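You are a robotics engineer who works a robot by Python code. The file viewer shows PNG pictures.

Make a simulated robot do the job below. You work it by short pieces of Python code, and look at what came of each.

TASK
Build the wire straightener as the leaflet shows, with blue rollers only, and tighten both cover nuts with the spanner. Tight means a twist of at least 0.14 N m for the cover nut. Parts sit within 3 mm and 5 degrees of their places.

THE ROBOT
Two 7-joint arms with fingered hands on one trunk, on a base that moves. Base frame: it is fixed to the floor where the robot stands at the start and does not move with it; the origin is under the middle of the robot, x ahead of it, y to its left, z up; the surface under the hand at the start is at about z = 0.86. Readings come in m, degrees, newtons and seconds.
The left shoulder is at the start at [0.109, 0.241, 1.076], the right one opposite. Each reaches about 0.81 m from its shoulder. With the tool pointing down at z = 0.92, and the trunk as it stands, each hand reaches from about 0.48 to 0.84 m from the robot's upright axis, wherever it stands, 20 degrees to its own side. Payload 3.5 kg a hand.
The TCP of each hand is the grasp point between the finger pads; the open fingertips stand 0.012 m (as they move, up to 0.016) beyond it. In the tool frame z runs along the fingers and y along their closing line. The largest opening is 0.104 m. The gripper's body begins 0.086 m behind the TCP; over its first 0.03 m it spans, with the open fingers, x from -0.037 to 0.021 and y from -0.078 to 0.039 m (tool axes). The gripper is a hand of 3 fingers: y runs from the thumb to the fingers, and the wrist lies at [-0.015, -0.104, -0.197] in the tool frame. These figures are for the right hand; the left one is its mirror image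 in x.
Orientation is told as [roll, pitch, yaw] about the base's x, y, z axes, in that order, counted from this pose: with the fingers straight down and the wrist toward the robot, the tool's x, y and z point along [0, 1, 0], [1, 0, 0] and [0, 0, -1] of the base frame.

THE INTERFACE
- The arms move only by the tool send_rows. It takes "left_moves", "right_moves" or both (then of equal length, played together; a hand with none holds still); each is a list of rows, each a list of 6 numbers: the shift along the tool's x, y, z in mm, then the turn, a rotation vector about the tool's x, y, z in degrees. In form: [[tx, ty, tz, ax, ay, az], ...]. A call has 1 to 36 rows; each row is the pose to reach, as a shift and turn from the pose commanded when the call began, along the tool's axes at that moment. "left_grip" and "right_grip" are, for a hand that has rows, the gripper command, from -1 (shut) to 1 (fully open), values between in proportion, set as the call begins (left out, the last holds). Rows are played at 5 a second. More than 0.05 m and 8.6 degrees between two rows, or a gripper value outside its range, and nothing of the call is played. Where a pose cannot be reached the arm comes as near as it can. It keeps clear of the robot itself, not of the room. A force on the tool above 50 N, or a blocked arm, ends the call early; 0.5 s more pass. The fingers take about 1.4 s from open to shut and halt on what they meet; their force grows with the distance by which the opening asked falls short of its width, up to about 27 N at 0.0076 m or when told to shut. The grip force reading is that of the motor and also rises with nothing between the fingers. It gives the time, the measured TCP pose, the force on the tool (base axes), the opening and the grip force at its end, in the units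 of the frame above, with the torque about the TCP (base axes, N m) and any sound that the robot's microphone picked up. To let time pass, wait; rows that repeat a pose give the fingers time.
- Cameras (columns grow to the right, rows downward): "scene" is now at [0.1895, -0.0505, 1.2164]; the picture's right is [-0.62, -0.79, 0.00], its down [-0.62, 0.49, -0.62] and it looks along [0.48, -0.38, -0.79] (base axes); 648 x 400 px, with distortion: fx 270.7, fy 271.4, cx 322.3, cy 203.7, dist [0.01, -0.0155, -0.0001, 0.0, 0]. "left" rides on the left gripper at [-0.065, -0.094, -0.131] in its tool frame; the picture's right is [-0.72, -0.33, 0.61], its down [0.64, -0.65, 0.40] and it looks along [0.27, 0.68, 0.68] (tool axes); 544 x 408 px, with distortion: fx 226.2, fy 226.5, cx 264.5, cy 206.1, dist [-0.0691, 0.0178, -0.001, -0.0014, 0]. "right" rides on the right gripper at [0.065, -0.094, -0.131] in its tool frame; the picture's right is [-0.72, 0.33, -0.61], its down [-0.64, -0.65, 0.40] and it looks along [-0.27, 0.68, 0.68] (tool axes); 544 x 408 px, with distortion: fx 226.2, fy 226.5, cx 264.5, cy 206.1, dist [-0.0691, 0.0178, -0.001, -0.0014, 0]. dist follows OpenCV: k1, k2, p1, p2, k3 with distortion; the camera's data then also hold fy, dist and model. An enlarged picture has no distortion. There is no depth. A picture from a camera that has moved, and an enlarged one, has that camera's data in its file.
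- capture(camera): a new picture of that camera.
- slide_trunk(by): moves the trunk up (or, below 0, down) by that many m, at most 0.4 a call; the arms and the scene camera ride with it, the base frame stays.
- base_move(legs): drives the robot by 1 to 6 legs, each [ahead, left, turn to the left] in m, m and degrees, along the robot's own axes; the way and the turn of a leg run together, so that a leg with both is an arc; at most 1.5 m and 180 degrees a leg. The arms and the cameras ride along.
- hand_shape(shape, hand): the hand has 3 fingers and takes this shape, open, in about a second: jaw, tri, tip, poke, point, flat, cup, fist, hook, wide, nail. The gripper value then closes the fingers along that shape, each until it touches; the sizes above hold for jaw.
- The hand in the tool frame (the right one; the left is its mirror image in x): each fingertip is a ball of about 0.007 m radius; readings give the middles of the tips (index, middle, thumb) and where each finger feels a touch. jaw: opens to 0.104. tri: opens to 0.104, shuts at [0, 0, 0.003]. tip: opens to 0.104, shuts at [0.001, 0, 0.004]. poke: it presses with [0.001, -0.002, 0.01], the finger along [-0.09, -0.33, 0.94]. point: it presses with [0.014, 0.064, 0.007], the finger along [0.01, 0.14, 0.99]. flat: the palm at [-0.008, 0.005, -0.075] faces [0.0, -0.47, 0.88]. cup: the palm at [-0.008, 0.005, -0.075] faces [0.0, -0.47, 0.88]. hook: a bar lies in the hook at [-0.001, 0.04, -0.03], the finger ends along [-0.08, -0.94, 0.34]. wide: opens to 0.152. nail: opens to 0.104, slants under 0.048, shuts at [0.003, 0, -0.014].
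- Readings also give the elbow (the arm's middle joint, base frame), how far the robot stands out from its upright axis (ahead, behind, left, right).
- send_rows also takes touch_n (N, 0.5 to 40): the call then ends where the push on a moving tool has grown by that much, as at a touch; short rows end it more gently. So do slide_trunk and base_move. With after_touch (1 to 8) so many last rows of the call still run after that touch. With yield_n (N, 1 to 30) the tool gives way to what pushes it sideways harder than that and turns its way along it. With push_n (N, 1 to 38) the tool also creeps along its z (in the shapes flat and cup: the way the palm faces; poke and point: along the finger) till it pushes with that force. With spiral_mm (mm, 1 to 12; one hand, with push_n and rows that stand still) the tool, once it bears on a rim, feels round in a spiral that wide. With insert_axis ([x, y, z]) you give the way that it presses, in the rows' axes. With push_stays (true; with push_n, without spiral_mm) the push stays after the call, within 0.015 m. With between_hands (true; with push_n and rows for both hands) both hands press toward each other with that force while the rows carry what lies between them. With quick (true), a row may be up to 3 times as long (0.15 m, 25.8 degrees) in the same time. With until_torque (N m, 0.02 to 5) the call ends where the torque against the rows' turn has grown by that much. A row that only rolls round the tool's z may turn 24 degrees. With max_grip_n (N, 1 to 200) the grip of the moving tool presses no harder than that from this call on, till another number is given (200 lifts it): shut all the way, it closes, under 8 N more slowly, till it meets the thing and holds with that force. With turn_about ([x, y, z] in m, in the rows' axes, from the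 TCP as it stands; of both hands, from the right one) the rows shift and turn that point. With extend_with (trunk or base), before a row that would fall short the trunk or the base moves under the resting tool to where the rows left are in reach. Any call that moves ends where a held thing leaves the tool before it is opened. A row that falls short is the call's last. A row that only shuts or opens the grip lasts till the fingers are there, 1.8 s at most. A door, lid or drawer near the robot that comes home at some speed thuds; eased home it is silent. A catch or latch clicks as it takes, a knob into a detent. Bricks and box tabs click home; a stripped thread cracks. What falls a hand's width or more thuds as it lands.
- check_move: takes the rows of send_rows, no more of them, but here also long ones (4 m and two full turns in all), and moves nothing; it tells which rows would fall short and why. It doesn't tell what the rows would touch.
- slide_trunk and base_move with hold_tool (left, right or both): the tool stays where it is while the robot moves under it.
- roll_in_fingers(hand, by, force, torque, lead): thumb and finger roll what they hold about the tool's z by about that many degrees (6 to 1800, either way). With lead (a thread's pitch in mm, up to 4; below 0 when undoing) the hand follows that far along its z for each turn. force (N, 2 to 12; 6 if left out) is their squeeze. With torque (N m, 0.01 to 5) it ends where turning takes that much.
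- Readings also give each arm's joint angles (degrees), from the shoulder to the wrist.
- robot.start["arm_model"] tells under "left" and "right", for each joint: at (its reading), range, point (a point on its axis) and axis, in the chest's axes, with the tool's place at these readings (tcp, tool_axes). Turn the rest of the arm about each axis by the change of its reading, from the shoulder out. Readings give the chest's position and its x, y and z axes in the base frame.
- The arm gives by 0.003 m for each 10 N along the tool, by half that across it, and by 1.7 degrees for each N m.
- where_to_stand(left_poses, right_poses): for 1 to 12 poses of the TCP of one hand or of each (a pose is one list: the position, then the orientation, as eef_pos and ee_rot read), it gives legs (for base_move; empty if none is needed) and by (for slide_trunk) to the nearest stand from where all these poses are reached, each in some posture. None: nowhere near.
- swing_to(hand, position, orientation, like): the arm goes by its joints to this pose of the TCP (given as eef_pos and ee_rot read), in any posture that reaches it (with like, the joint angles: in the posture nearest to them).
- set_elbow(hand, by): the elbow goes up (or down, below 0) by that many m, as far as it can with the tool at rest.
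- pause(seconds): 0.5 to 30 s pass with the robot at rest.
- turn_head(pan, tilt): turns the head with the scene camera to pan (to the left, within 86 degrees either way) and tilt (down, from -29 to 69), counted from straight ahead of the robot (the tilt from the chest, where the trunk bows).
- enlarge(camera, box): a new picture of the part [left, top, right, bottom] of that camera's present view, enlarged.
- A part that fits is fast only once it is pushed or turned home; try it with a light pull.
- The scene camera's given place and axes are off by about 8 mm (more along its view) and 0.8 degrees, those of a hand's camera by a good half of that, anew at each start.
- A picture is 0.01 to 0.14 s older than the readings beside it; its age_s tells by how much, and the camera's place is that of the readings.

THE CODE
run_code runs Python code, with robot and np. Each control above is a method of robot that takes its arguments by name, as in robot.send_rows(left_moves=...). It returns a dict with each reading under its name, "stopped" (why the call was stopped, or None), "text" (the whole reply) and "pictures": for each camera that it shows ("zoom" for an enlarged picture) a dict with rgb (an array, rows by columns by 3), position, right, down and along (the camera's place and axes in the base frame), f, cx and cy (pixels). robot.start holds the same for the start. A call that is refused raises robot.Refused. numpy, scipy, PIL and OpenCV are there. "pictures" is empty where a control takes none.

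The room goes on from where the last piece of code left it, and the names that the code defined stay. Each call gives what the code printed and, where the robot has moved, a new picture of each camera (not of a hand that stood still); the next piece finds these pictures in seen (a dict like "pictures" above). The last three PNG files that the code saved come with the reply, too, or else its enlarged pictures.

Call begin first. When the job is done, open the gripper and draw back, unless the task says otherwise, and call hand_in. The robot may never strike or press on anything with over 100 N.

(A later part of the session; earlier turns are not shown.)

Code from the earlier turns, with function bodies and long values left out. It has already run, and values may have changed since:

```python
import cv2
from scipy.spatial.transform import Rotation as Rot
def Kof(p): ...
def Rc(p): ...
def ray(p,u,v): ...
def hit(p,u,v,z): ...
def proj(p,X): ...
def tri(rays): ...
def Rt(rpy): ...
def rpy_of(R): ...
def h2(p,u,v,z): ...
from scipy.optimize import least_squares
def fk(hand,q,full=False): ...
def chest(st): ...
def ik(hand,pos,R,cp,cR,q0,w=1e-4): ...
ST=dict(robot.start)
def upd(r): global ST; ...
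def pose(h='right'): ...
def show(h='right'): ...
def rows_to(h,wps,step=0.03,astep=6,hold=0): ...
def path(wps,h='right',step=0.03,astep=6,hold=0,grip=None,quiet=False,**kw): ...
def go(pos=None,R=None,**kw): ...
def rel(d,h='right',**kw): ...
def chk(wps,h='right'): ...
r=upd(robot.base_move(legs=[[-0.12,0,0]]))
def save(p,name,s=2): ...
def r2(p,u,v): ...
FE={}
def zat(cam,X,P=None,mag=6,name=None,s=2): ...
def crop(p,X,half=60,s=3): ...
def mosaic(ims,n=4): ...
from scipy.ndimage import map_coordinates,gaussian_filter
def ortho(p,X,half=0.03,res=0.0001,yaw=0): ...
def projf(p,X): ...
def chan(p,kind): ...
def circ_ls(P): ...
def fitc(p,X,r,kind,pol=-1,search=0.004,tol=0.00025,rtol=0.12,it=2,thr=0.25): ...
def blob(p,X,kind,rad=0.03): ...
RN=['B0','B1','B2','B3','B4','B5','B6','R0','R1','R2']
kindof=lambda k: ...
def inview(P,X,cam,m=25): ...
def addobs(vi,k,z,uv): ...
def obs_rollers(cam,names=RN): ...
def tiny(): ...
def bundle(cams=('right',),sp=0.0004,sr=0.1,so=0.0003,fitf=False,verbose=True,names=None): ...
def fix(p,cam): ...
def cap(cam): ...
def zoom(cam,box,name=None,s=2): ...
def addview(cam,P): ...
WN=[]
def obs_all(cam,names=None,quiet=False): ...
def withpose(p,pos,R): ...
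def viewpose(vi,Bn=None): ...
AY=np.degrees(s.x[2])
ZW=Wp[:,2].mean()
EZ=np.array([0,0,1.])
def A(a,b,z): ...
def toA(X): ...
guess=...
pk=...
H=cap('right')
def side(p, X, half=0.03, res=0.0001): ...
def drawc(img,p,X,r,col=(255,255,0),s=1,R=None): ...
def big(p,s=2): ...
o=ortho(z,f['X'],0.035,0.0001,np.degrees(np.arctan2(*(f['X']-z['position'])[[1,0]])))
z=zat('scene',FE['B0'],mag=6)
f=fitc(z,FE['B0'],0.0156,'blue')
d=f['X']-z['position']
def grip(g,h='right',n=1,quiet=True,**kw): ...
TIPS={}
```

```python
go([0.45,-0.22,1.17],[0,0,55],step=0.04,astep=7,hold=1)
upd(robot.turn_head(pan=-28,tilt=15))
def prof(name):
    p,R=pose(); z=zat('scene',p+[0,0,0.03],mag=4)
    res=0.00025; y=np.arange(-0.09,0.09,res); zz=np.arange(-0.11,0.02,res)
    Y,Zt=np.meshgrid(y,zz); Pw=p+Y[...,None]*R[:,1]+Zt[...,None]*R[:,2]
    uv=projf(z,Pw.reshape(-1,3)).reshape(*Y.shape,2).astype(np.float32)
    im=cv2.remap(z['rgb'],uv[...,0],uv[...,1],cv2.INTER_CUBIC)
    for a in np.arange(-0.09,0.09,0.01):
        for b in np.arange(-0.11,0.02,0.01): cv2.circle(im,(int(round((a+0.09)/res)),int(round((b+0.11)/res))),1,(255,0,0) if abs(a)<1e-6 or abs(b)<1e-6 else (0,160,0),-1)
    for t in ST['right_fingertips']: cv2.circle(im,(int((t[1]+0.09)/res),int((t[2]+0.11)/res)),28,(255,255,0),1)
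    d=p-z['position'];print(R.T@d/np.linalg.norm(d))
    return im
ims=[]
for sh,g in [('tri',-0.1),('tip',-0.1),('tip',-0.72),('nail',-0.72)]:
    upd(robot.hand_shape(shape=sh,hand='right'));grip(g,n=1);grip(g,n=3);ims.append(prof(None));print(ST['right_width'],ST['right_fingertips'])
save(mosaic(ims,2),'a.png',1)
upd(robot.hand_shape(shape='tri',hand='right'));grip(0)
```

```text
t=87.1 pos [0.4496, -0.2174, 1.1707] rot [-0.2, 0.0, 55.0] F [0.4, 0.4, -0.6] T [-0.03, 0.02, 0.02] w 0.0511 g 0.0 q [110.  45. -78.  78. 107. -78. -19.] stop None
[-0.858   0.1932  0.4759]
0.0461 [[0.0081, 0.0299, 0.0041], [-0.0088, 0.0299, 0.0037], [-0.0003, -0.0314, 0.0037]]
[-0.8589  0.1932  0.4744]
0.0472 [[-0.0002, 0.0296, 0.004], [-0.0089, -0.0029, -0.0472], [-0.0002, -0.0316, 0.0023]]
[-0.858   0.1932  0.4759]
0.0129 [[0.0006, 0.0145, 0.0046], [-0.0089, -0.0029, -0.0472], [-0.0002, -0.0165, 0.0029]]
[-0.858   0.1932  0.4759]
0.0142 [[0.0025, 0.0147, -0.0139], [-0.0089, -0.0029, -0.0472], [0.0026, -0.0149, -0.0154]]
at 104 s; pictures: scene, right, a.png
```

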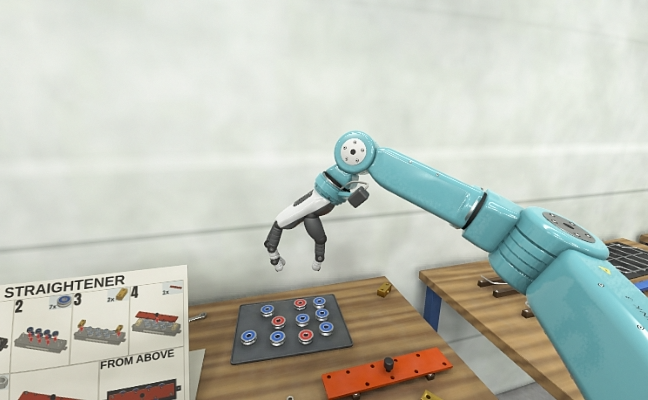

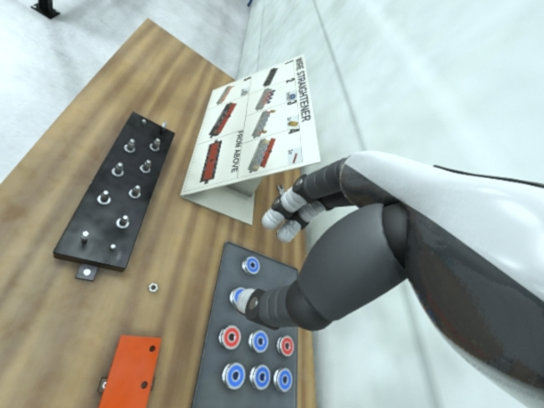

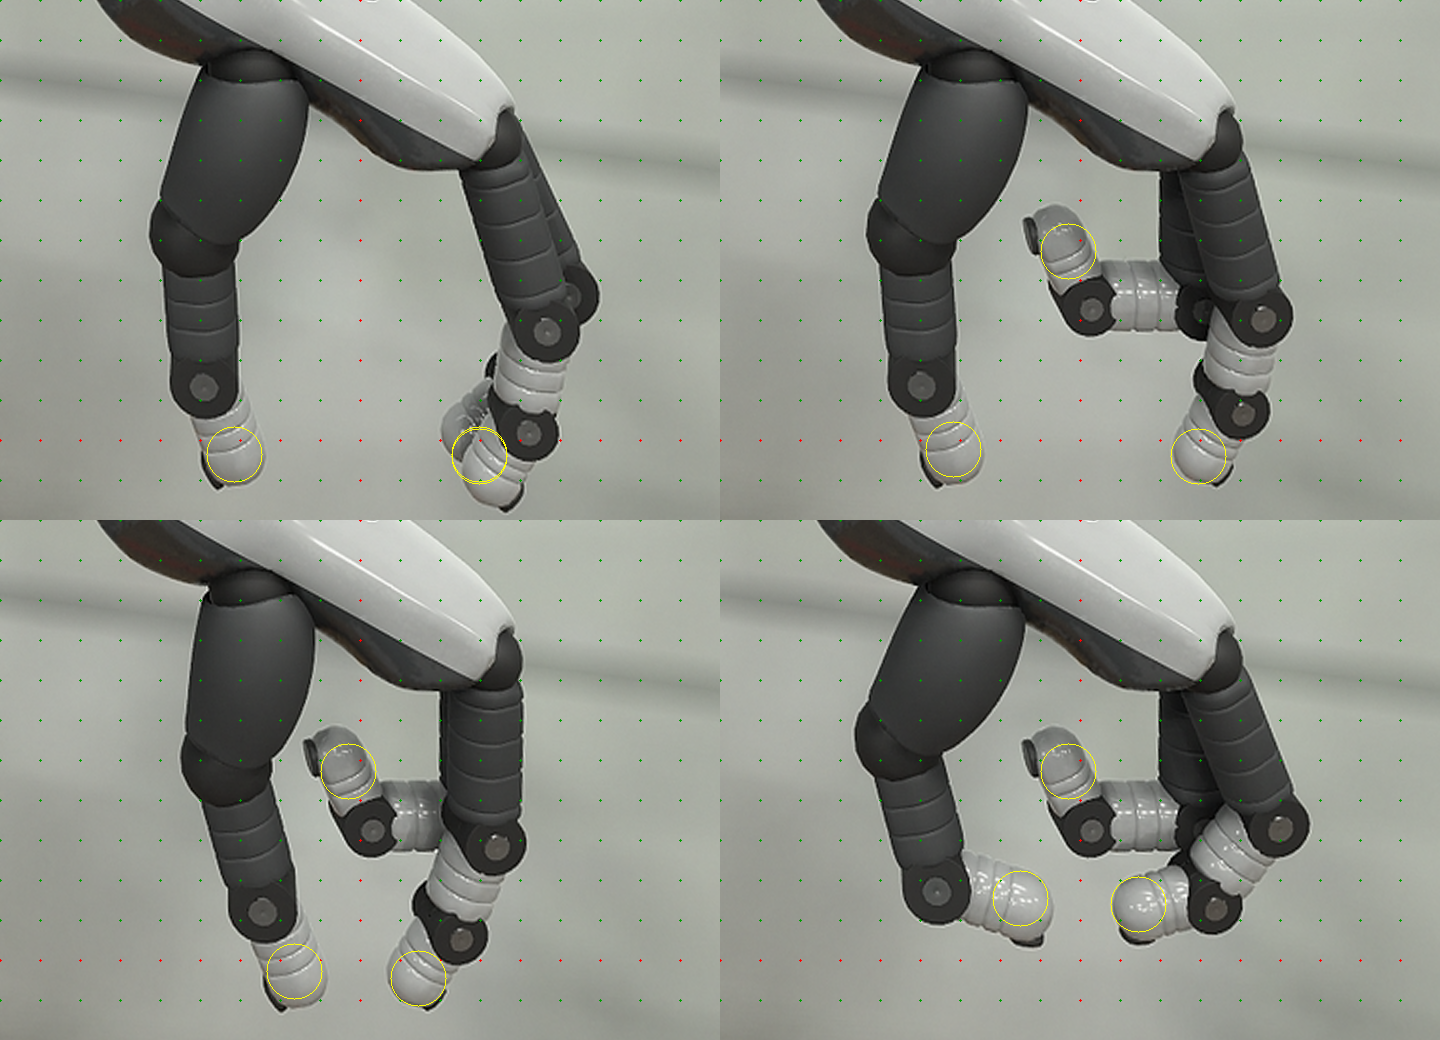

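```python
go([0.44,-0.25,1.05],[0,0,0],step=0.04,astep=7,hold=1)
upd(robot.turn_head(pan=-15,tilt=52))
r=upd(robot.base_move(legs=[[0.08,0,0]]));show();print(ST['robot x, y, heading'],ST['chest position'],ST['stands out'])
def resid(cam,names,P=None):
    P=P or cap(cam); out={}
    for k in names:
        if not inview(P,FE[k],cam): continue
        z=zat(cam,FE[k],P,mag=5)
        if k[0]=='w':
            f=fitc(z,FE[k],0.009,'g',search=0.003,rtol=0.05,tol=0.00015); ok=f and f['n']>0.55 and abs(f['r']-0.009)<0.0004
        else:
            Y=blob(z,FE[k],kindof(k),0.015)
            if Y is None: continue
            f=fitc(z,Y,0.016,kindof(k),rtol=0.08,tol=0.0003); ok=f and f['n']>0.7
        if ok: out[k]=(f['X']-FE[k],ray(z,*f['uv']))
    return out
for k,v in resid('right',['B0','B1','B2','B3','B4','R0']).items(): print(k,(v[0]*1e3).round(2))
for k,v in resid('scene',['wF0','wF3','wN1','B0','B1']).items(): print('scene',k,(v[0]*1e3).round(2))
def clear(k,yaw,others,w=0.050):
    R=Rt([0,0,yaw]); c=FE[k]; m=1
    for (x,y,r) in [(0,-(w/2+.007),.008),(0,-(w/2+.011),.007),(.0085,w/2+.007,.008),(-.0085,w/2+.007,.008),(.0085,w/2+.019,.006),(-.0085,w/2+.019,.006)]:
        P=c+R@np.array([x,y,0])
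        for o in others:
            if o!=k: m=min(m,np.linalg.norm((FE[o]-P)[:2])-0.02-r)
    return m
left=list(RN);cp,cR=chest(ST);qn=np.array(ST['right_joint angles'])
for k in ['B0','B1','B4','B3','B5','B6','B2']:
    print(k,[(y,round(clear(k,y,left)*1e3),round(ik('right',FE[k],Rt([0,0,y]),cp,cR,qn)[2])) for y in range(-60,61,15)]); left.remove(k)
for k in WN: print(k,[(round(e*1e3),round(m)) for q,e,m in [ik('right',FE[k]+[0,0,dz],Rt([0,0,AY]),cp,cR,qn) for dz in (0.015,0.07)]])
tiny()
```

```text
t=106.3 pos [0.4401, -0.2513, 1.0485] rot [0.2, -0.1, -0.2] F [-1.1, 0.4, 0.3] T [0.02, -0.03, -0.01] w 0.0516 g 0.1 q [108.  55. -94. 108.  67. -70.  58.] stop None
t=109.1 pos [0.5211, -0.2509, 1.0499] rot [0.3, 0.1, 0.0] F [0.0, -1.0, -0.3] T [0.03, 0.01, -0.01] w 0.0516 g 0.1 q [108.  55. -94. 107.  67. -70.  57.] stop None
[-0.0386, -0.0018, -0.0] [0.0101, 0.0004, 1.1988] [0.626, 0.24, 0.603, 0.537]
B0 [-0.07 -0.99  0.  ]
B1 [-0.02 -0.93  0.  ]
B2 [ 0.02 -0.93  0.  ]
B3 [ 0.01 -0.87  0.  ]
R0 [-0.01 -0.91  0.  ]
scene wF0 [ 0.19 -0.27  0.  ]
scene wF3 [ 0.21 -0.18  0.  ]
scene wN1 [ 0.25 -0.26  0.  ]
scene B0 [ 0.11 -0.14  0.  ]
scene B1 [ 0.16 -0.09  0.  ]
B0 [(-60, 21, 9), (-45, 26, 24), (-30, 36, 32), (-15, 45, 38), (0, 39, 42), (15, 30, 44), (30, 22, 43), (45, 16, 30), (60, 14, 9)]
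B1 [(-60, 3, 27), (-45, -7, 32), (-30, -10, 38), (-15, -10, 46), (0, -7, 56), (15, 2, 60), (30, 12, 59), (45, 16, 54), (60, 12, 39)]
B4 [(-60, 6, 30), (-45, -5, 36), (-30, -12, 45), (-15, -9, 55), (0, -11, 63), (15, -3, 68), (30, 7, 65), (45, 6, 53), (60, -1, 35)]
B3 [(-60, 2, 35), (-45, 6, 40), (-30, 2, 48), (-15, 3, 58), (0, 3, 57), (15, 10, 51), (30, 11, 39), (45, 2, 10), (60, -2, 9)]
B5 [(-60, 3, 38), (-45, -7, 44), (-30, -12, 51), (-15, -11, 58), (0, -10, 54), (15, -1, 46), (30, 9, 29), (45, 15, 9), (60, 21, 9)]
B6 [(-60, 19, 9), (-45, 28, 9), (-30, 36, 9), (-15, 30, 9), (0, 22, 9), (15, 13, 9), (30, 4, 9), (45, -6, 9), (60, -10, 9)]
B2 [(-60, 36, 9), (-45, 28, 9), (-30, 19, 9), (-15, 11, 9), (0, 6, 9), (15, 4, 9), (30, 8, 9), (45, 16, 9), (60, 24, 9)]
wF0 [(0, 16), (0, 16)]
wF1 [(0, 23), (0, 25)]
wF2 [(0, 23), (0, 25)]
wF3 [(0, 18), (0, 15)]
wN0 [(0, 18), (0, 18)]
wN1 [(0, 21), (0, 24)]
wN2 [(0, 17), (0, 15)]
at 109 s; pictures: scene, right, left, t.png
```

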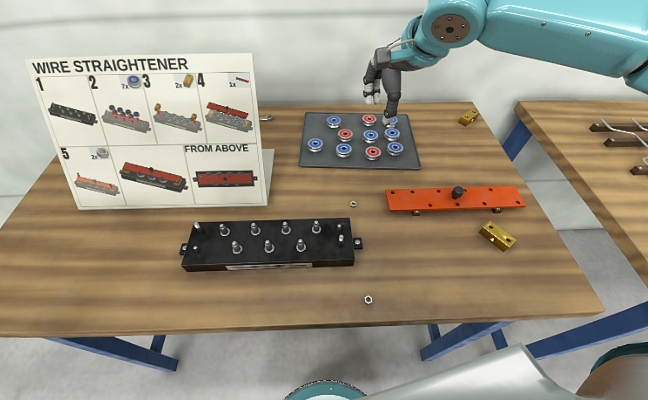

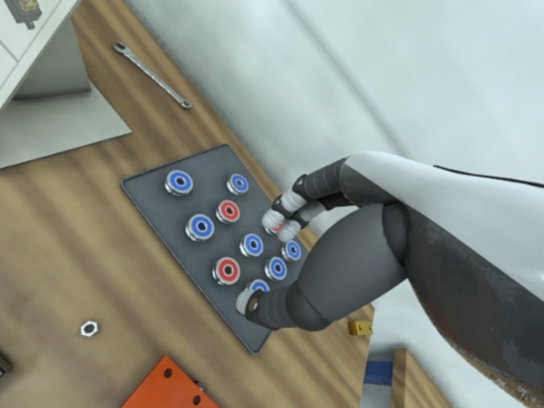

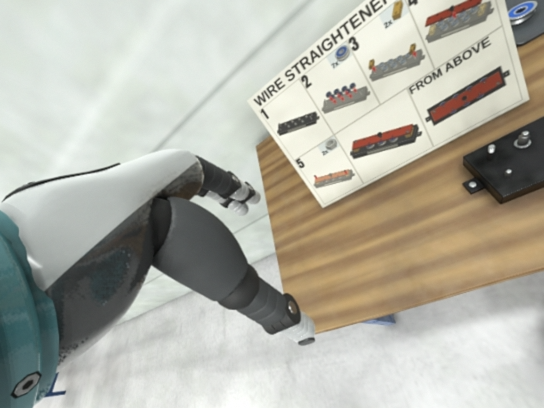

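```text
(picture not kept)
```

```python
def edges3d(p,I,X,R,r,pol,search,n=120,thr=0.3):
    th=np.linspace(0,2*np.pi,n,endpoint=False); rr=np.arange(max(r-search,0.0003),r+search,0.00004)
    L=np.stack([np.cos(th)[:,None]*rr,np.sin(th)[:,None]*rr,np.zeros((n,len(rr)))],-1)
    uv=projf(p,(X+L.reshape(-1,3)@R.T)).reshape(n,len(rr),2)
    V=map_coordinates(I,[uv[...,1],uv[...,0]],order=1,mode='nearest')
    G=pol*np.gradient(gaussian_filter(V,(0,2)),axis=1); k=G.argmax(1); g=G.max(1)
    ok=(g>thr*np.percentile(g,85))&(k>0)&(k<len(rr)-1)
    return uv[np.arange(n),k][ok]
def rays_of(p,uv):
    d=np.c_[(uv[:,0]-p['cx'])/p['f'],(uv[:,1]-p['cy'])/p['f'],np.ones(len(uv))]@Rc(p).T
    return d
def ring3d(p,X,kind='blue',tilt=True,R=np.eye(3)):
    I=gaussian_filter(chan(p,kind),0.8); X=np.array(X,float); o=np.array(p['position'])
    for search in (0.003,0.0015,0.0007):
        E=[(edges3d(p,I,X,R,r,pol,search),r) for r,pol in ((0.01595,-1),(0.00902,1))]
        D=np.vstack([rays_of(p,e) for e,r in E]); rad=np.concatenate([np.full(len(e),r) for e,r in E])
        def f(x):
            Rn=Rot.from_rotvec([x[3],x[4],0]).as_matrix()@R; n=Rn[:,2]
            P=o+D*(((x[:3]-o)@n)/(D@n))[:,None]
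            return np.r_[(np.linalg.norm(P-x[:3],axis=1)-rad)*1e3,x[3:]*(0.1 if tilt else 1000)]
        s=least_squares(f,np.r_[X,0,0],loss='cauchy',f_scale=0.3 if search>0.002 else 0.08,x_scale=[1e-3]*3+[0.02]*2)
        X=s.x[:3];R=Rot.from_rotvec([s.x[3],s.x[4],0]).as_matrix()@R
    e=s.fun[:-2]; return dict(X=X,R=R,n=(np.abs(e)<0.15).sum()/240,tilt=np.degrees(R[:2,2]))
def see_ring(X,name=None,tilt=True):
    z=zat('right',X,mag=4.5); Y=blob(z,X,'blue',0.02)
    f=fitc(z,X if Y is None else Y,0.016,'blue',rtol=0.15,tol=0.0004,search=0.005)
    g=ring3d(z,f['X'],tilt=tilt); p,R=pose(); g['tool']=R.T@(g['X']-p)
    if name:
        im=big(z,1.5); drawc(im,z,g['X'],0.016,s=1.5,R=g['R']); drawc(im,z,g['X'],0.009,s=1.5,R=g['R']); save(im,name,1)
    print('ring',g['X'],'tool mm',(g['tool']*1e3).round(2),'tilt',g['tilt'].round(1),'n',round(g['n'],2)); return g
k='B0';yaw=-10
path([(FE[k]*[1,1,0]+[0,0,0.97],[0,0,yaw]),(FE[k]*[1,1,0]+[0,0,0.905],None)],hold=2)
g=see_ring(FE[k],'a.png');print(FE[k])
```

```text
t=111.6 pos [0.6552, -0.1533, 0.9042] rot [0.0, -0.1, -10.0] F [-1.2, 0.4, -0.3] T [0.02, 0.0, -0.03] w 0.0516 g 0.2 q [ 90.  18. -97.  58.  55. -58.  64.] stop None
ring [ 0.6534 -0.1541  0.8814] tool mm [-1.08 -1.71 22.81] tilt [-0.  0.] n 1.0
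[ 0.6542 -0.1543  0.8802]
at 112 s; pictures: scene, right, a.png
```

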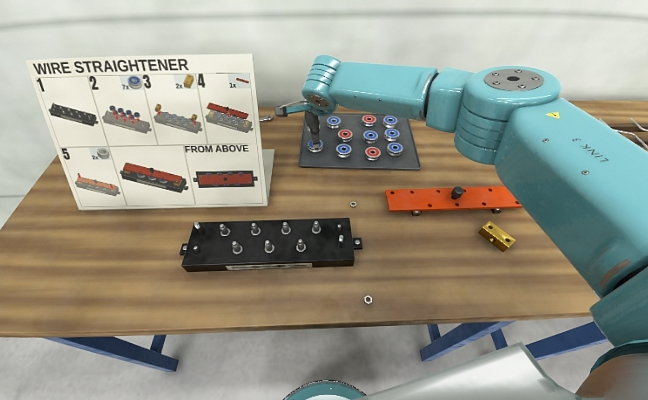

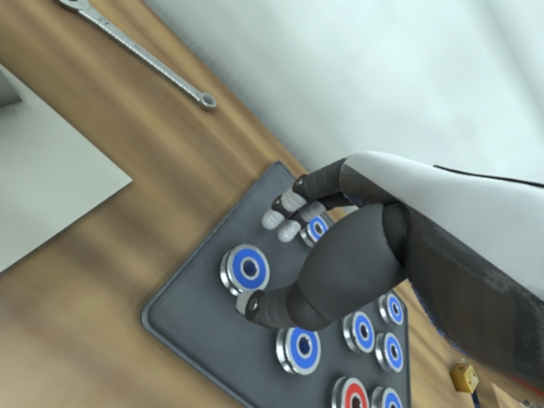

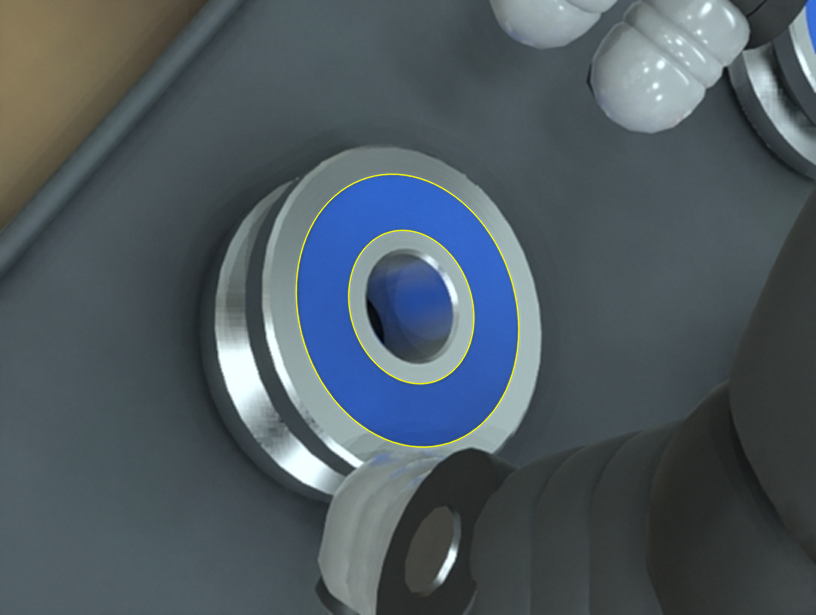

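```python
X=g['X']
go([X[0]+0.0005,X[1],0.884],[0,0,yaw],step=0.008,touch_n=3)
r=go([X[0]+0.0005,X[1],0.8745],[0,0,yaw],step=0.0015,touch_n=2.5);print(r['text'])
g=see_ring(X,'a.png')
```

```text
t=112.8 pos [0.6543, -0.1546, 0.8842] rot [0.0, -0.1, -10.0] F [0.3, 0.4, 0.7] T [-0.03, 0.01, 0.01] w 0.0516 g 0.0 q [ 89.  17. -99.  57.  55. -55.  65.] stop None
t=114.6 pos [0.6536, -0.1554, 0.8766] rot [0.0, -0.2, -10.1] F [0.2, 0.6, 2.0] T [-0.01, 0.02, 0.01] w 0.0522 g 0.1 q [ 88.  17. -99.  56.  54. -55.  65.] stop None
time: 114.6
left_eef_pos: [0.3631, 0.4196, 1.1993]
left_ee_rot: [0.0, -0.3, 0.0]
left_ft_force: [0.5, 0.3, 0.3]
left_wrist_torque: [0.01, -0.02, -0.01]
left_width: 0.1037
left_gripper_force: 0.0
left_shape: jaw
left_fingertips: [[-0.0058, 0.058, 0.0027], [0.0109, 0.0586, 0.0041], [0.0002, -0.0594, 0.0026]]
left_joint angles: [129.1, 87.0, -79.4, 115.1, 91.8, -94.5, 28.2]
left_elbow: [0.0632, 0.5398, 1.2231]
right_eef_pos: [0.6536, -0.1554, 0.8766]
right_ee_rot: [0.0, -0.2, -10.1]
right_ft_force: [0.2, 0.6, 2.0]
right_wrist_torque: [-0.01, 0.02, 0.01]
right_width: 0.0522
right_gripper_force: 0.1
right_shape: tri
right_fingertips: [[0.0093, 0.0326, 0.0037], [-0.0096, 0.0331, 0.0035], [-0.0002, -0.0339, 0.0035]]
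right_touch: [-, [-0.0129, 0.032, 0.0125], [0.0036, -0.038, 0.0121]]
right_joint angles: [88.5, 17.2, -99.3, 56.3, 54.5, -54.6, 65.4]
right_elbow: [0.3229, -0.2983, 1.145]
right joints allow a turn about the tool's z of: [40.0, -50.0]
trunk travel left (down, up): [-0.293, 0.461]
robot x, y, heading: [-0.0382, -0.0018, -0.0]
stands out: [0.756, 0.24, 0.603, 0.373]
chest position: [0.0113, -0.0004, 1.1991]
chest axes: [[0.9911, -0.0001, -0.1331], [0.0001, 1.0, 0.0], [0.1331, 0.0, 0.9911]]
head pan, tilt: [-15.0, 51.9]
ring [ 0.654  -0.1541  0.8808] tool mm [ 1.39  0.18 -4.21] tilt [-0.1 -0.1] n 1.0
at 115 s; pictures: scene, right, a.png
```

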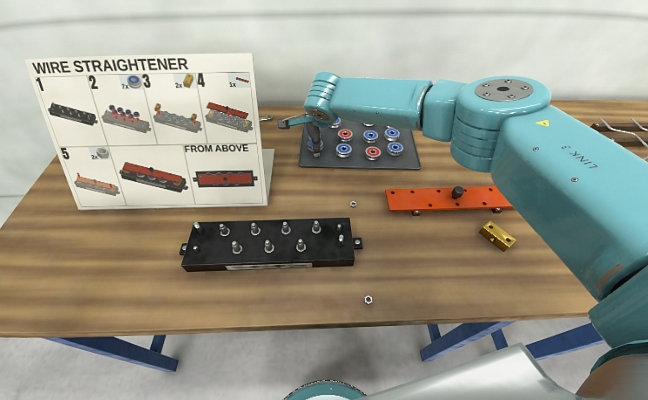

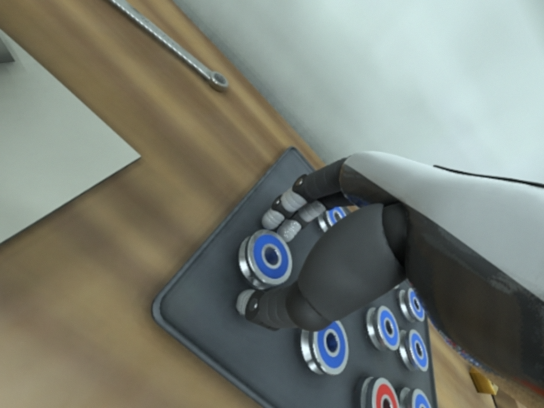

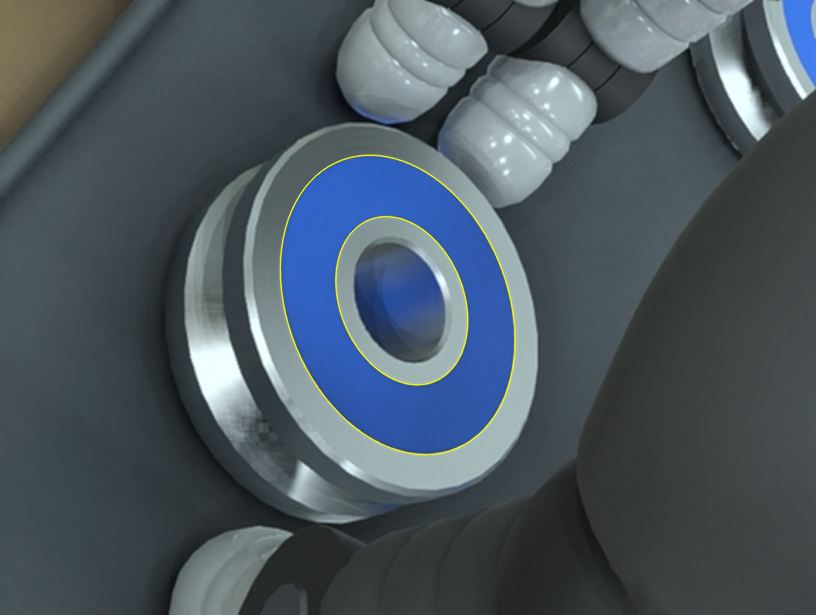

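```python
def fing(h='right'): print('tips',ST[h+'_fingertips'],'touch',ST.get(h+'_touch'))
_upd=upd
def upd(r):
    for h in('left','right'): ST.pop(h+'_touch',None)
    return _upd(r)
p,R=pose()
go(p+R@np.array([0.001,0,-0.0014]),None,hold=1)
grip(-1,max_grip_n=10,quiet=False);grip(-1,n=3,quiet=False);fing()
g=see_ring(X,'a.png')
rel([0,0,0.04],step=0.008,hold=1);fing()
g=see_ring(g['X']+[0,0,0.04],'b.png')
```

```text
t=115.1 pos [0.654, -0.155, 0.8754] rot [0.0, -0.1, -10.0] F [-0.7, 0.2, 1.3] T [0.02, 0.01, 0.01] w 0.0522 g 0.1 q [ 88.  17. -99.  56.  55. -55.  65.] stop None
t=115.8 pos [0.654, -0.1548, 0.8757] rot [0.0, -0.1, -10.0] F [0.2, -0.1, 0.6] T [0.02, -0.01, -0.01] w 0.0384 g 0.0 q [ 88.  17. -99.  56.  55. -55.  65.] stop None
t=116.9 pos [0.6541, -0.155, 0.8755] rot [0.0, -0.2, -10.0] F [0.7, 0.4, -0.6] T [0.02, -0.01, 0.01] w 0.0324 g 9.8 q [ 88.  17. -99.  56.  54. -55.  65.] stop None
tips [[0.0096, 0.0202, 0.003], [-0.0086, 0.0222, 0.0043], [0.0004, -0.0266, 0.003]] touch [[0.006, 0.0171, 0.0042], [-0.0057, 0.0178, 0.0035], [0.0, -0.0195, 0.0034]]
ring [ 0.6507 -0.1543  0.8793] tool mm [ 0.07 -3.43 -3.81] tilt [ 0.1 -0.1] n 0.95
t=118.3 pos [0.6528, -0.1543, 0.9176] rot [0.1, 0.2, -10.0] F [0.0, -1.1, -1.6] T [-0.02, 0.06, 0.01] w 0.0308 g 10.5 q [ 92.  19. -97.  60.  57. -59.  63.] stop None
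tips [[0.0096, 0.0202, 0.003], [-0.0086, 0.0222, 0.0043], [0.0004, -0.0266, 0.003]] touch [[0.006, 0.0172, 0.0045], [-0.0071, 0.0178, 0.0049], [0.0001, -0.0194, 0.0035]]
ring [ 0.6523 -0.1551  0.9208] tool mm [-0.9  -0.36 -3.19] tilt [ 0.3 -0.1] n 0.95
at 118 s; pictures: scene, right, a.png, b.png
```

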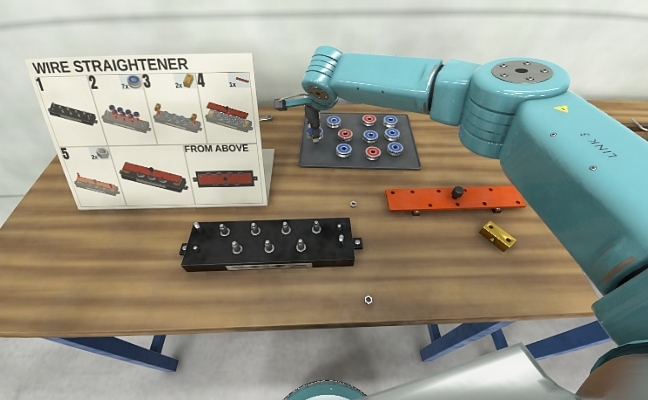

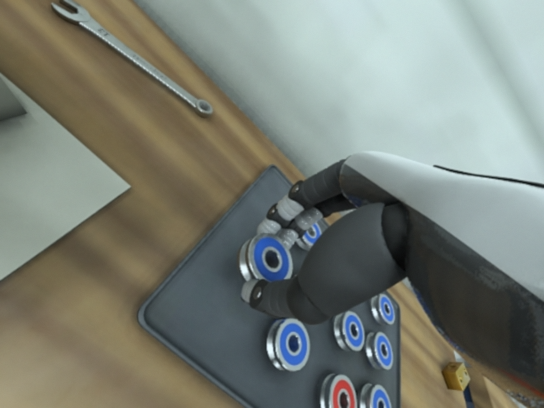

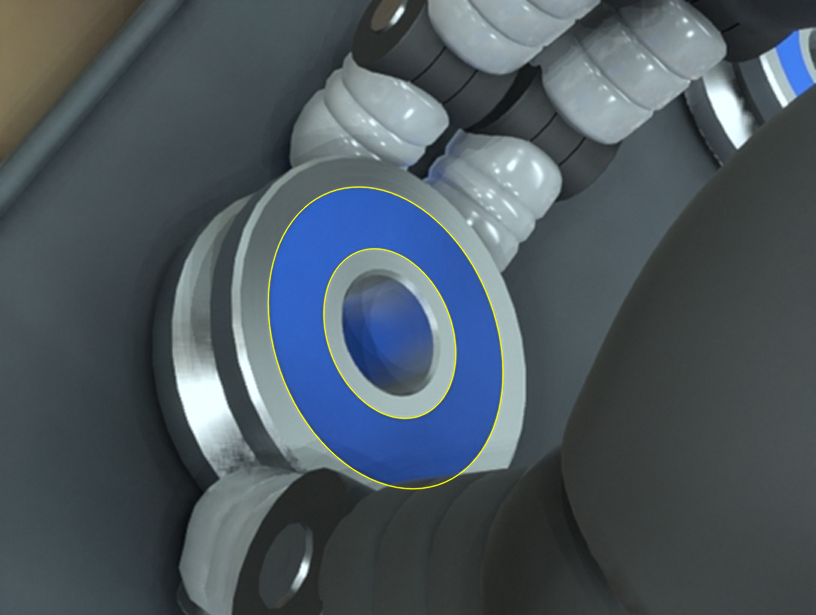

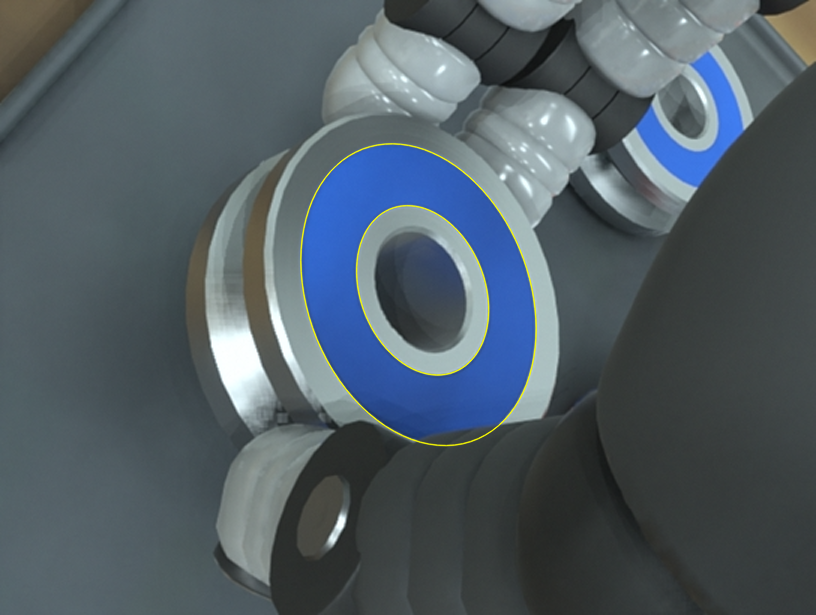

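```python
def locate(names,cam='right',quiet=False):
    o=resid(cam,names)
    if not o: print('no features'); return None
    def f(d):
        return np.r_[np.concatenate([np.cross(FE[k]-d-v[1][0],v[1][1]) for k,v in o.items()])/0.0001,d/0.0015]
    s=least_squares(f,np.zeros(3),x_scale=1e-3,loss='soft_l1')
    if not quiet: print('locate',list(o),(s.x*1e3).round(2),'res',(np.abs(s.fun[:-3]).max()*0.1).round(2))
    return s.x
def held(name=None):
    p,R=pose(); return see_ring(p+R@np.array([0,-0.001,-0.0035]),name)
tgt='wN0'
path([(pose()[0]*[1,1,0]+[0,0,0.975],None),([0.42,-0.16,0.975],[0,0,AY]),(FE[tgt]*[1,1,0]+[0,0,0.97],None),(FE[tgt]*[1,1,0]+[0,0,0.939],None)],hold=3)
g=held('a.png'); d=locate(WN)
print('err mm',((g['X']+d-FE[tgt])*1e3).round(2))
```

```text
t=123.0 pos [0.3863, 0.069, 0.9367] rot [0.1, -0.3, -13.2] F [-0.4, 0.2, -1.6] T [0.0, -0.03, 0.01] w 0.0317 g 9.6 q [  92.   -3.  -97.  102.   50. -102.  117.] stop None
ring [0.3851 0.0684 0.9416] tool mm [-0.87 -1.   -4.89] tilt [ 0.1 -0.7] n 0.96
locate ['wF0', 'wN0', 'wN2'] [-0.01 -0.17 -1.38] res 0.09
err mm [-0.57  0.95 47.28]
at 123 s; pictures: scene, right, a.png
```

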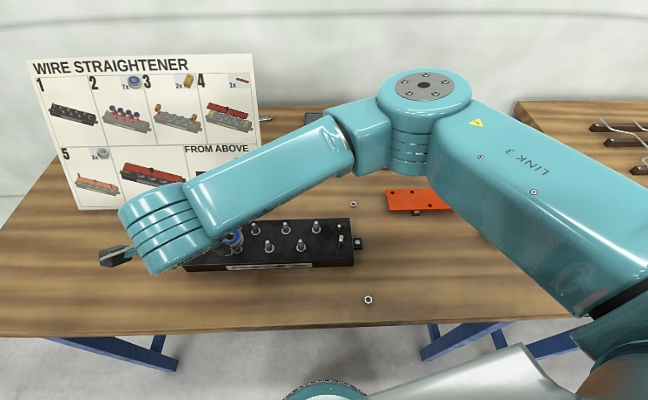

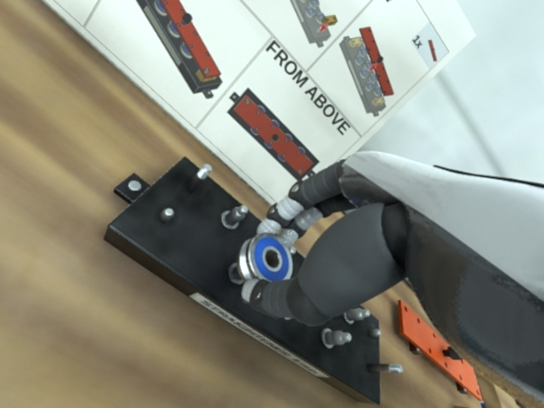

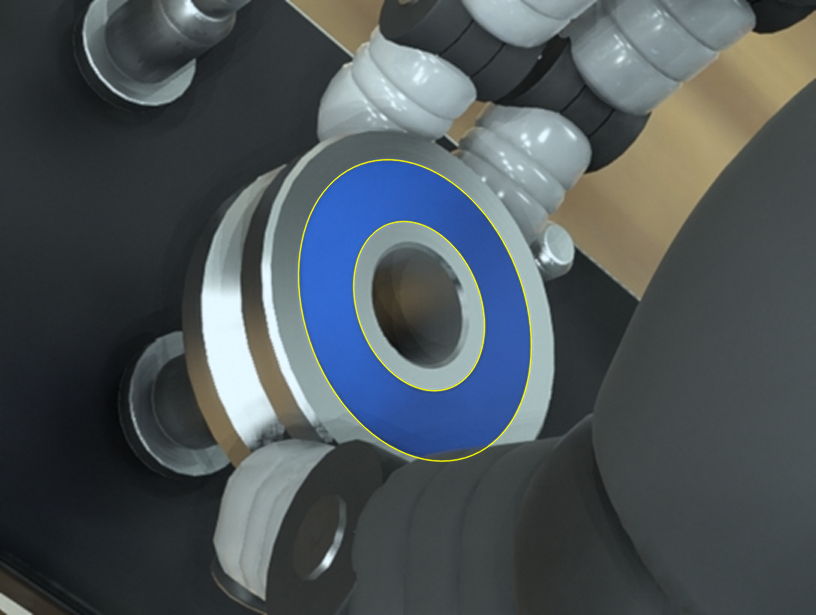

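```python
e=g['X']+d-FE[tgt]; p,R=pose()
p1=p-e*[1,1,0]
path([(p1+[0,0,-0.004],[0,0,AY]),(p1+[0,0,-(e[2]-0.016)-0.001],None)],step=0.002,touch_n=4)
fing();g=held('a.png'); d=locate(WN)
print('err mm',((g['X']+d-FE[tgt])*1e3).round(2))
```

```text
t=126.9 pos [0.3873, 0.0661, 0.9057] rot [-0.1, 0.2, -13.6] F [0.1, 1.1, 0.2] T [0.03, -0.06, -0.01] w 0.0319 g 10.1 q [  84.   -2.  -96.  100.   42. -104.  114.] stop None
tips [[0.0096, 0.0202, 0.003], [-0.0086, 0.0222, 0.0043], [0.0004, -0.0266, 0.003]] touch [[0.0065, 0.017, 0.0039], [-0.0068, 0.018, 0.0046], [0.0003, -0.0207, 0.0031]]
ring [0.3858 0.0667 0.9098] tool mm [ 0.24 -1.65 -4.07] tilt [ 0.5 -0.2] n 0.89
locate ['wF0', 'wF3', 'wN2'] [ 0.08  0.28 -0.76] res 0.06
err mm [ 0.19 -0.26 16.09]
at 127 s; pictures: scene, right, a.png
```

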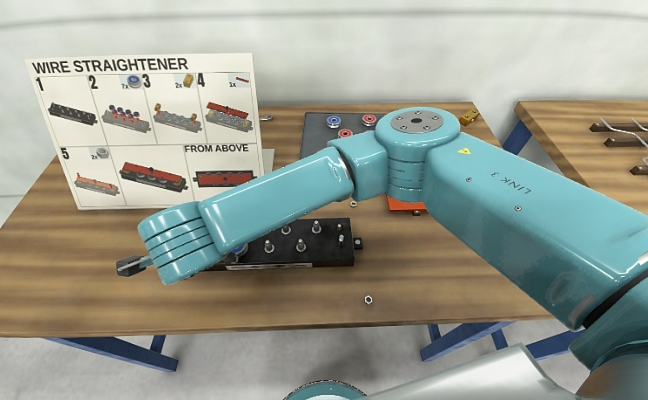

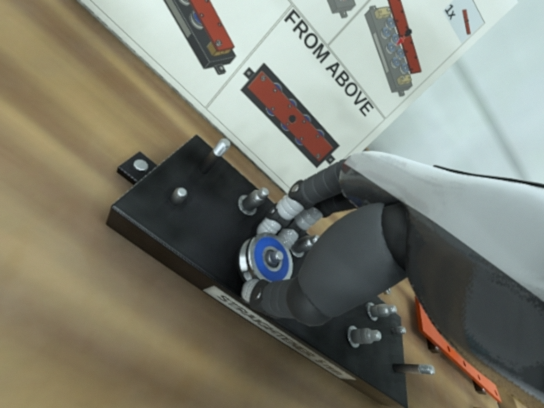

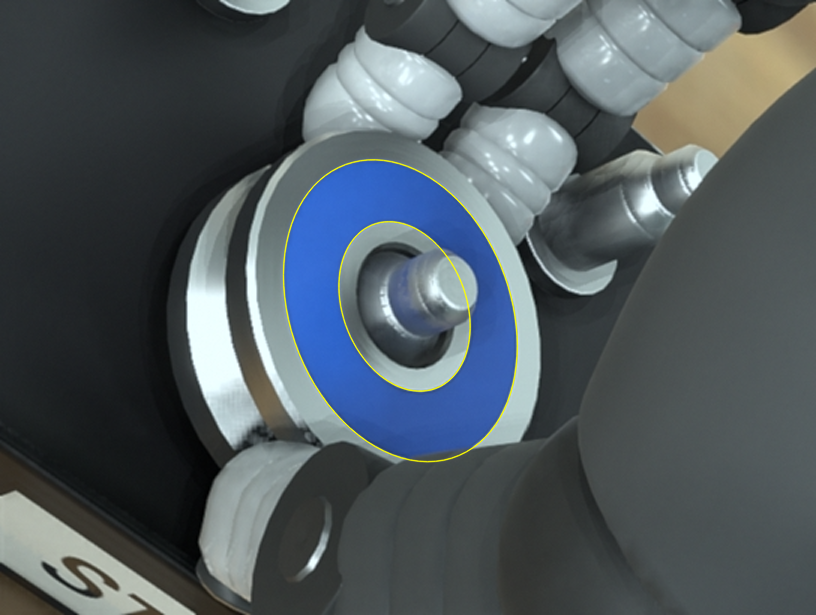

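```python
SEAT=[]
def release(tgt):
    grip(-0.04);grip(-0.04,n=2)
    rel([0,0,0.035],step=0.007,hold=1)
    g=see_ring(FE[tgt]+[0,0,0.016]); d=locate([k for k in WN if k not in [s[1:] for s in SEAT]+[tgt]]+SEAT)
    if d is None: d=np.zeros(3)
    X=g['X']+d; print('seated at',((X-FE[tgt])*1e3).round(2))
    FE['B'+tgt]=np.r_[X[:2],ZW+0.016]; SEAT.append('B'+tgt)
    rel([0,0,0.035],quiet=True)
def pick(k,yaw,via=True):
    wp=[([0.43,-0.17,0.975],None)] if via else []
    path(wp+[(FE[k]*[1,1,0]+[0,0,0.96],[0,0,yaw]),(FE[k]*[1,1,0]+[0,0,0.903],None)],hold=2,grip=-0.02)
    g=see_ring(FE[k]); X=g['X']; R=Rt([0,0,yaw])
    assert np.linalg.norm(X-FE[k])<0.006
    r=go(X+R@np.array([0,0.0008,0.0030]),R,step=0.004,touch_n=3,hold=1); fing()
    if r['stopped'] and pose()[0][2]>0.880: raise Exception('early touch')
    grip(-1,max_grip_n=10);grip(-1,n=4,quiet=False)
    rel([0,0,0.04],step=0.008,hold=1);fing()
    g=held(); assert g['n']>0.6 and np.abs(g['tilt']).max()<4
def place(tgt,yaw=None,name=None):
    yaw=AY if yaw is None else yaw
    path([(pose()[0]*[1,1,0]+[0,0,0.975],None),([0.43,-0.17,0.975],[0,0,yaw]),(FE[tgt]*[1,1,0]+[0,0,0.97],None),(FE[tgt]*[1,1,0]+[0,0,0.938],None)],hold=3)
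    refs=[k for k in WN if 'B'+k not in SEAT]+SEAT
    g=held(); d=locate(refs); 
    if d is None: d=np.zeros(3)
    e=g['X']+d-FE[tgt]; print('err mm',(e*1e3).round(2)); assert np.linalg.norm(e[:2])<0.006
    p1=pose()[0]-e*[1,1,0]
    r=path([(p1+[0,0,-0.004],[0,0,yaw]),(p1+[0,0,-(e[2]-0.016)-0.0005],None)],step=0.002,touch_n=4)
    g=held(name); d=locate(refs)
    if d is None: d=np.zeros(3)
    e=g['X']+d-FE[tgt]; print('err mm',(e*1e3).round(2))
    assert e[2]<0.0195 and np.linalg.norm(e[:2])<0.002
release('wN0')
pick('B1',38)
tiny()
```

```text
t=130.1 pos [0.3881, 0.0665, 0.9387] rot [-0.1, 0.1, -13.6] F [0.5, -0.8, 0.2] T [0.0, 0.03, -0.02] w 0.0482 g 0.1 q [  86.   -2.  -92.  102.   45. -108.  112.] stop None
ring [0.3857 0.0673 0.9098] tool mm [ 0.24 -2.48 28.89] tilt [ 0.  -0.1] n 0.94
locate ['wF0', 'wF1'] [-0.08 -0.29 -0.67] res 0.04
seated at [-0.06 -0.27 16.23]
t=135.4 pos [0.617, -0.2195, 0.9043] rot [0.0, -0.1, 37.9] F [0.2, 0.0, -0.2] T [-0.03, -0.03, 0.0] w 0.0498 g 0.0 q [ 89.  36. -94.  63.  97. -43. -16.] stop None
ring [ 0.6142 -0.2188  0.8804] tool mm [ 2.3  -1.86 23.92] tilt [ 0.1 -0.1] n 1.0
t=137.4 pos [0.6151, -0.2196, 0.8767] rot [0.0, 0.0, 37.9] F [-0.5, -0.3, -0.4] T [-0.01, 0.01, 0.01] w 0.0498 g 0.0 q [ 86.  35. -93.  62.  97. -40. -17.] stop None
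tips [[0.0088, 0.0314, 0.0038], [-0.0074, 0.0326, 0.0037], [0.0, -0.0336, 0.0032]] touch None
t=139.7 pos [0.6152, -0.2197, 0.8763] rot [0.0, -0.1, 37.9] F [0.1, -0.1, -0.5] T [-0.01, 0.03, 0.0] w 0.0327 g 10.2 q [ 86.  35. -93.  62.  97. -40. -17.] stop None
t=141.1 pos [0.6144, -0.2185, 0.9162] rot [0.0, 0.0, 37.9] F [0.2, -0.9, -0.6] T [-0.02, -0.02, 0.0] w 0.0312 g 9.7 q [ 91.  37. -94.  65.  97. -44. -14.] stop None
tips [[0.0089, 0.0197, 0.0037], [-0.0085, 0.0226, 0.0039], [-0.0011, -0.0262, 0.003]] touch [[0.0059, 0.0156, 0.0036], [-0.0071, 0.0178, 0.004], [-0.0001, -0.0213, 0.0025]]
ring [ 0.6151 -0.2211  0.9204] tool mm [-2.47 -0.99 -4.17] tilt [ 0.2 -1.1] n 0.93
at 141 s; pictures: scene, right, t.png
```

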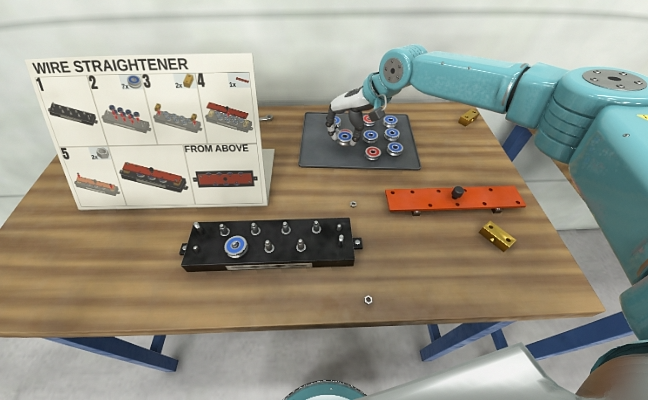

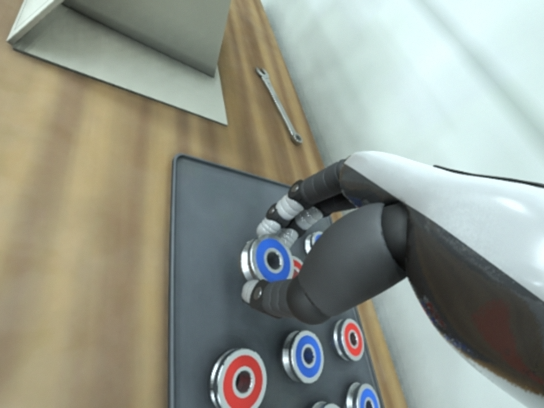

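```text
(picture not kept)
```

```python
place('wN1',name='a.png')
release('wN1')
pick('B4',35)
```

```text
t=145.7 pos [0.3706, 0.0077, 0.9375] rot [0.2, 0.2, -13.1] F [0.1, 0.2, -0.9] T [-0.02, 0.03, 0.02] w 0.031 g 10.6 q [  97.    7. -102.  117.   54. -100.  123.] stop None
ring [0.3677 0.0076 0.9419] tool mm [-0.76 -2.82 -4.4 ] tilt [-0.3 -1.5] n 0.93
locate ['wF0', 'wF1', 'wN1', 'BwN0'] [ 0.51 -0.95 -0.08] res 0.08
err mm [-3.57 -2.24 48.85]
t=149.6 pos [0.3739, 0.01, 0.9058] rot [-0.4, -0.2, -13.1] F [-2.8, 0.6, 0.1] T [0.01, 0.05, 0.01] w 0.0309 g 9.6 q [  94.    6. -105.  114.   49.  -98.  124.] stop None
ring [0.3726 0.0085 0.91  ] tool mm [-1.75 -0.91 -4.17] tilt [ 0.1 -0.5] n 0.85
locate ['wF0', 'wF1', 'BwN0'] [-0.77  0.51 -0.5 ] res 0.08
err mm [ 0.06  0.17 16.5 ]
t=152.8 pos [0.3742, 0.0102, 0.9405] rot [-0.4, -0.2, -13.2] F [-0.3, 0.9, -0.5] T [-0.01, -0.03, 0.01] w 0.0476 g 0.0 q [  98.    6. -102.  116.   54. -101.  123.] stop None
ring [0.3705 0.0083 0.9105] tool mm [-2.46 -3.24 30.05] tilt [ 0.1 -0.3] n 0.92
locate ['wF0', 'wF1', 'wF2', 'BwN0'] [ 1.46  0.61 -1.1 ] res 0.07
seated at [ 0.22  0.06 16.38]
t=157.8 pos [0.5841, -0.3514, 0.9009] rot [0.2, -0.5, 34.9] F [-1.6, 0.0, 0.0] T [0.0, 0.0, -0.02] w 0.0496 g 0.1 q [ 90.  52. -97.  65. 111. -42. -32.] stop None
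ring [ 0.5842 -0.351   0.8803] tool mm [ 0.2   0.1  20.62] tilt [ 0.1 -0.1] n 1.0
t=159.4 pos [0.5842, -0.352, 0.8766] rot [0.2, 0.4, 34.9] F [0.0, 0.5, -0.1] T [0.0, 0.04, 0.02] w 0.0496 g 0.1 q [ 86.  50. -96.  62. 111. -41. -34.] stop None
tips [[0.0086, 0.032, 0.0039], [-0.0098, 0.032, 0.0041], [0.0005, -0.0334, 0.0036]] touch [None, [-0.0126, 0.0308, 0.0111], None]
t=161.7 pos [0.584, -0.3522, 0.8763] rot [0.2, 0.4, 34.9] F [-0.4, 0.2, -0.5] T [0.03, -0.02, 0.01] w 0.0315 g 9.8 q [ 86.  50. -96.  62. 111. -41. -34.] stop None
t=163.3 pos [0.5836, -0.3524, 0.9164] rot [0.2, 0.4, 34.9] F [0.5, -0.7, -1.6] T [0.01, 0.0, 0.01] w 0.0312 g 10.4 q [ 91.  52. -96.  66. 109. -45. -30.] stop None
tips [[0.0087, 0.0222, 0.0043], [-0.0094, 0.0226, 0.0038], [-0.0005, -0.0249, 0.0034]] touch [[0.0069, 0.0181, 0.0034], [-0.0082, 0.0188, 0.0043], [-0.0005, -0.0198, 0.0032]]
ring [ 0.5831 -0.3529  0.9215] tool mm [-0.09 -0.72 -5.13] tilt [ 0.8 -0.4] n 0.96
at 163 s; pictures: scene, right, a.png
```

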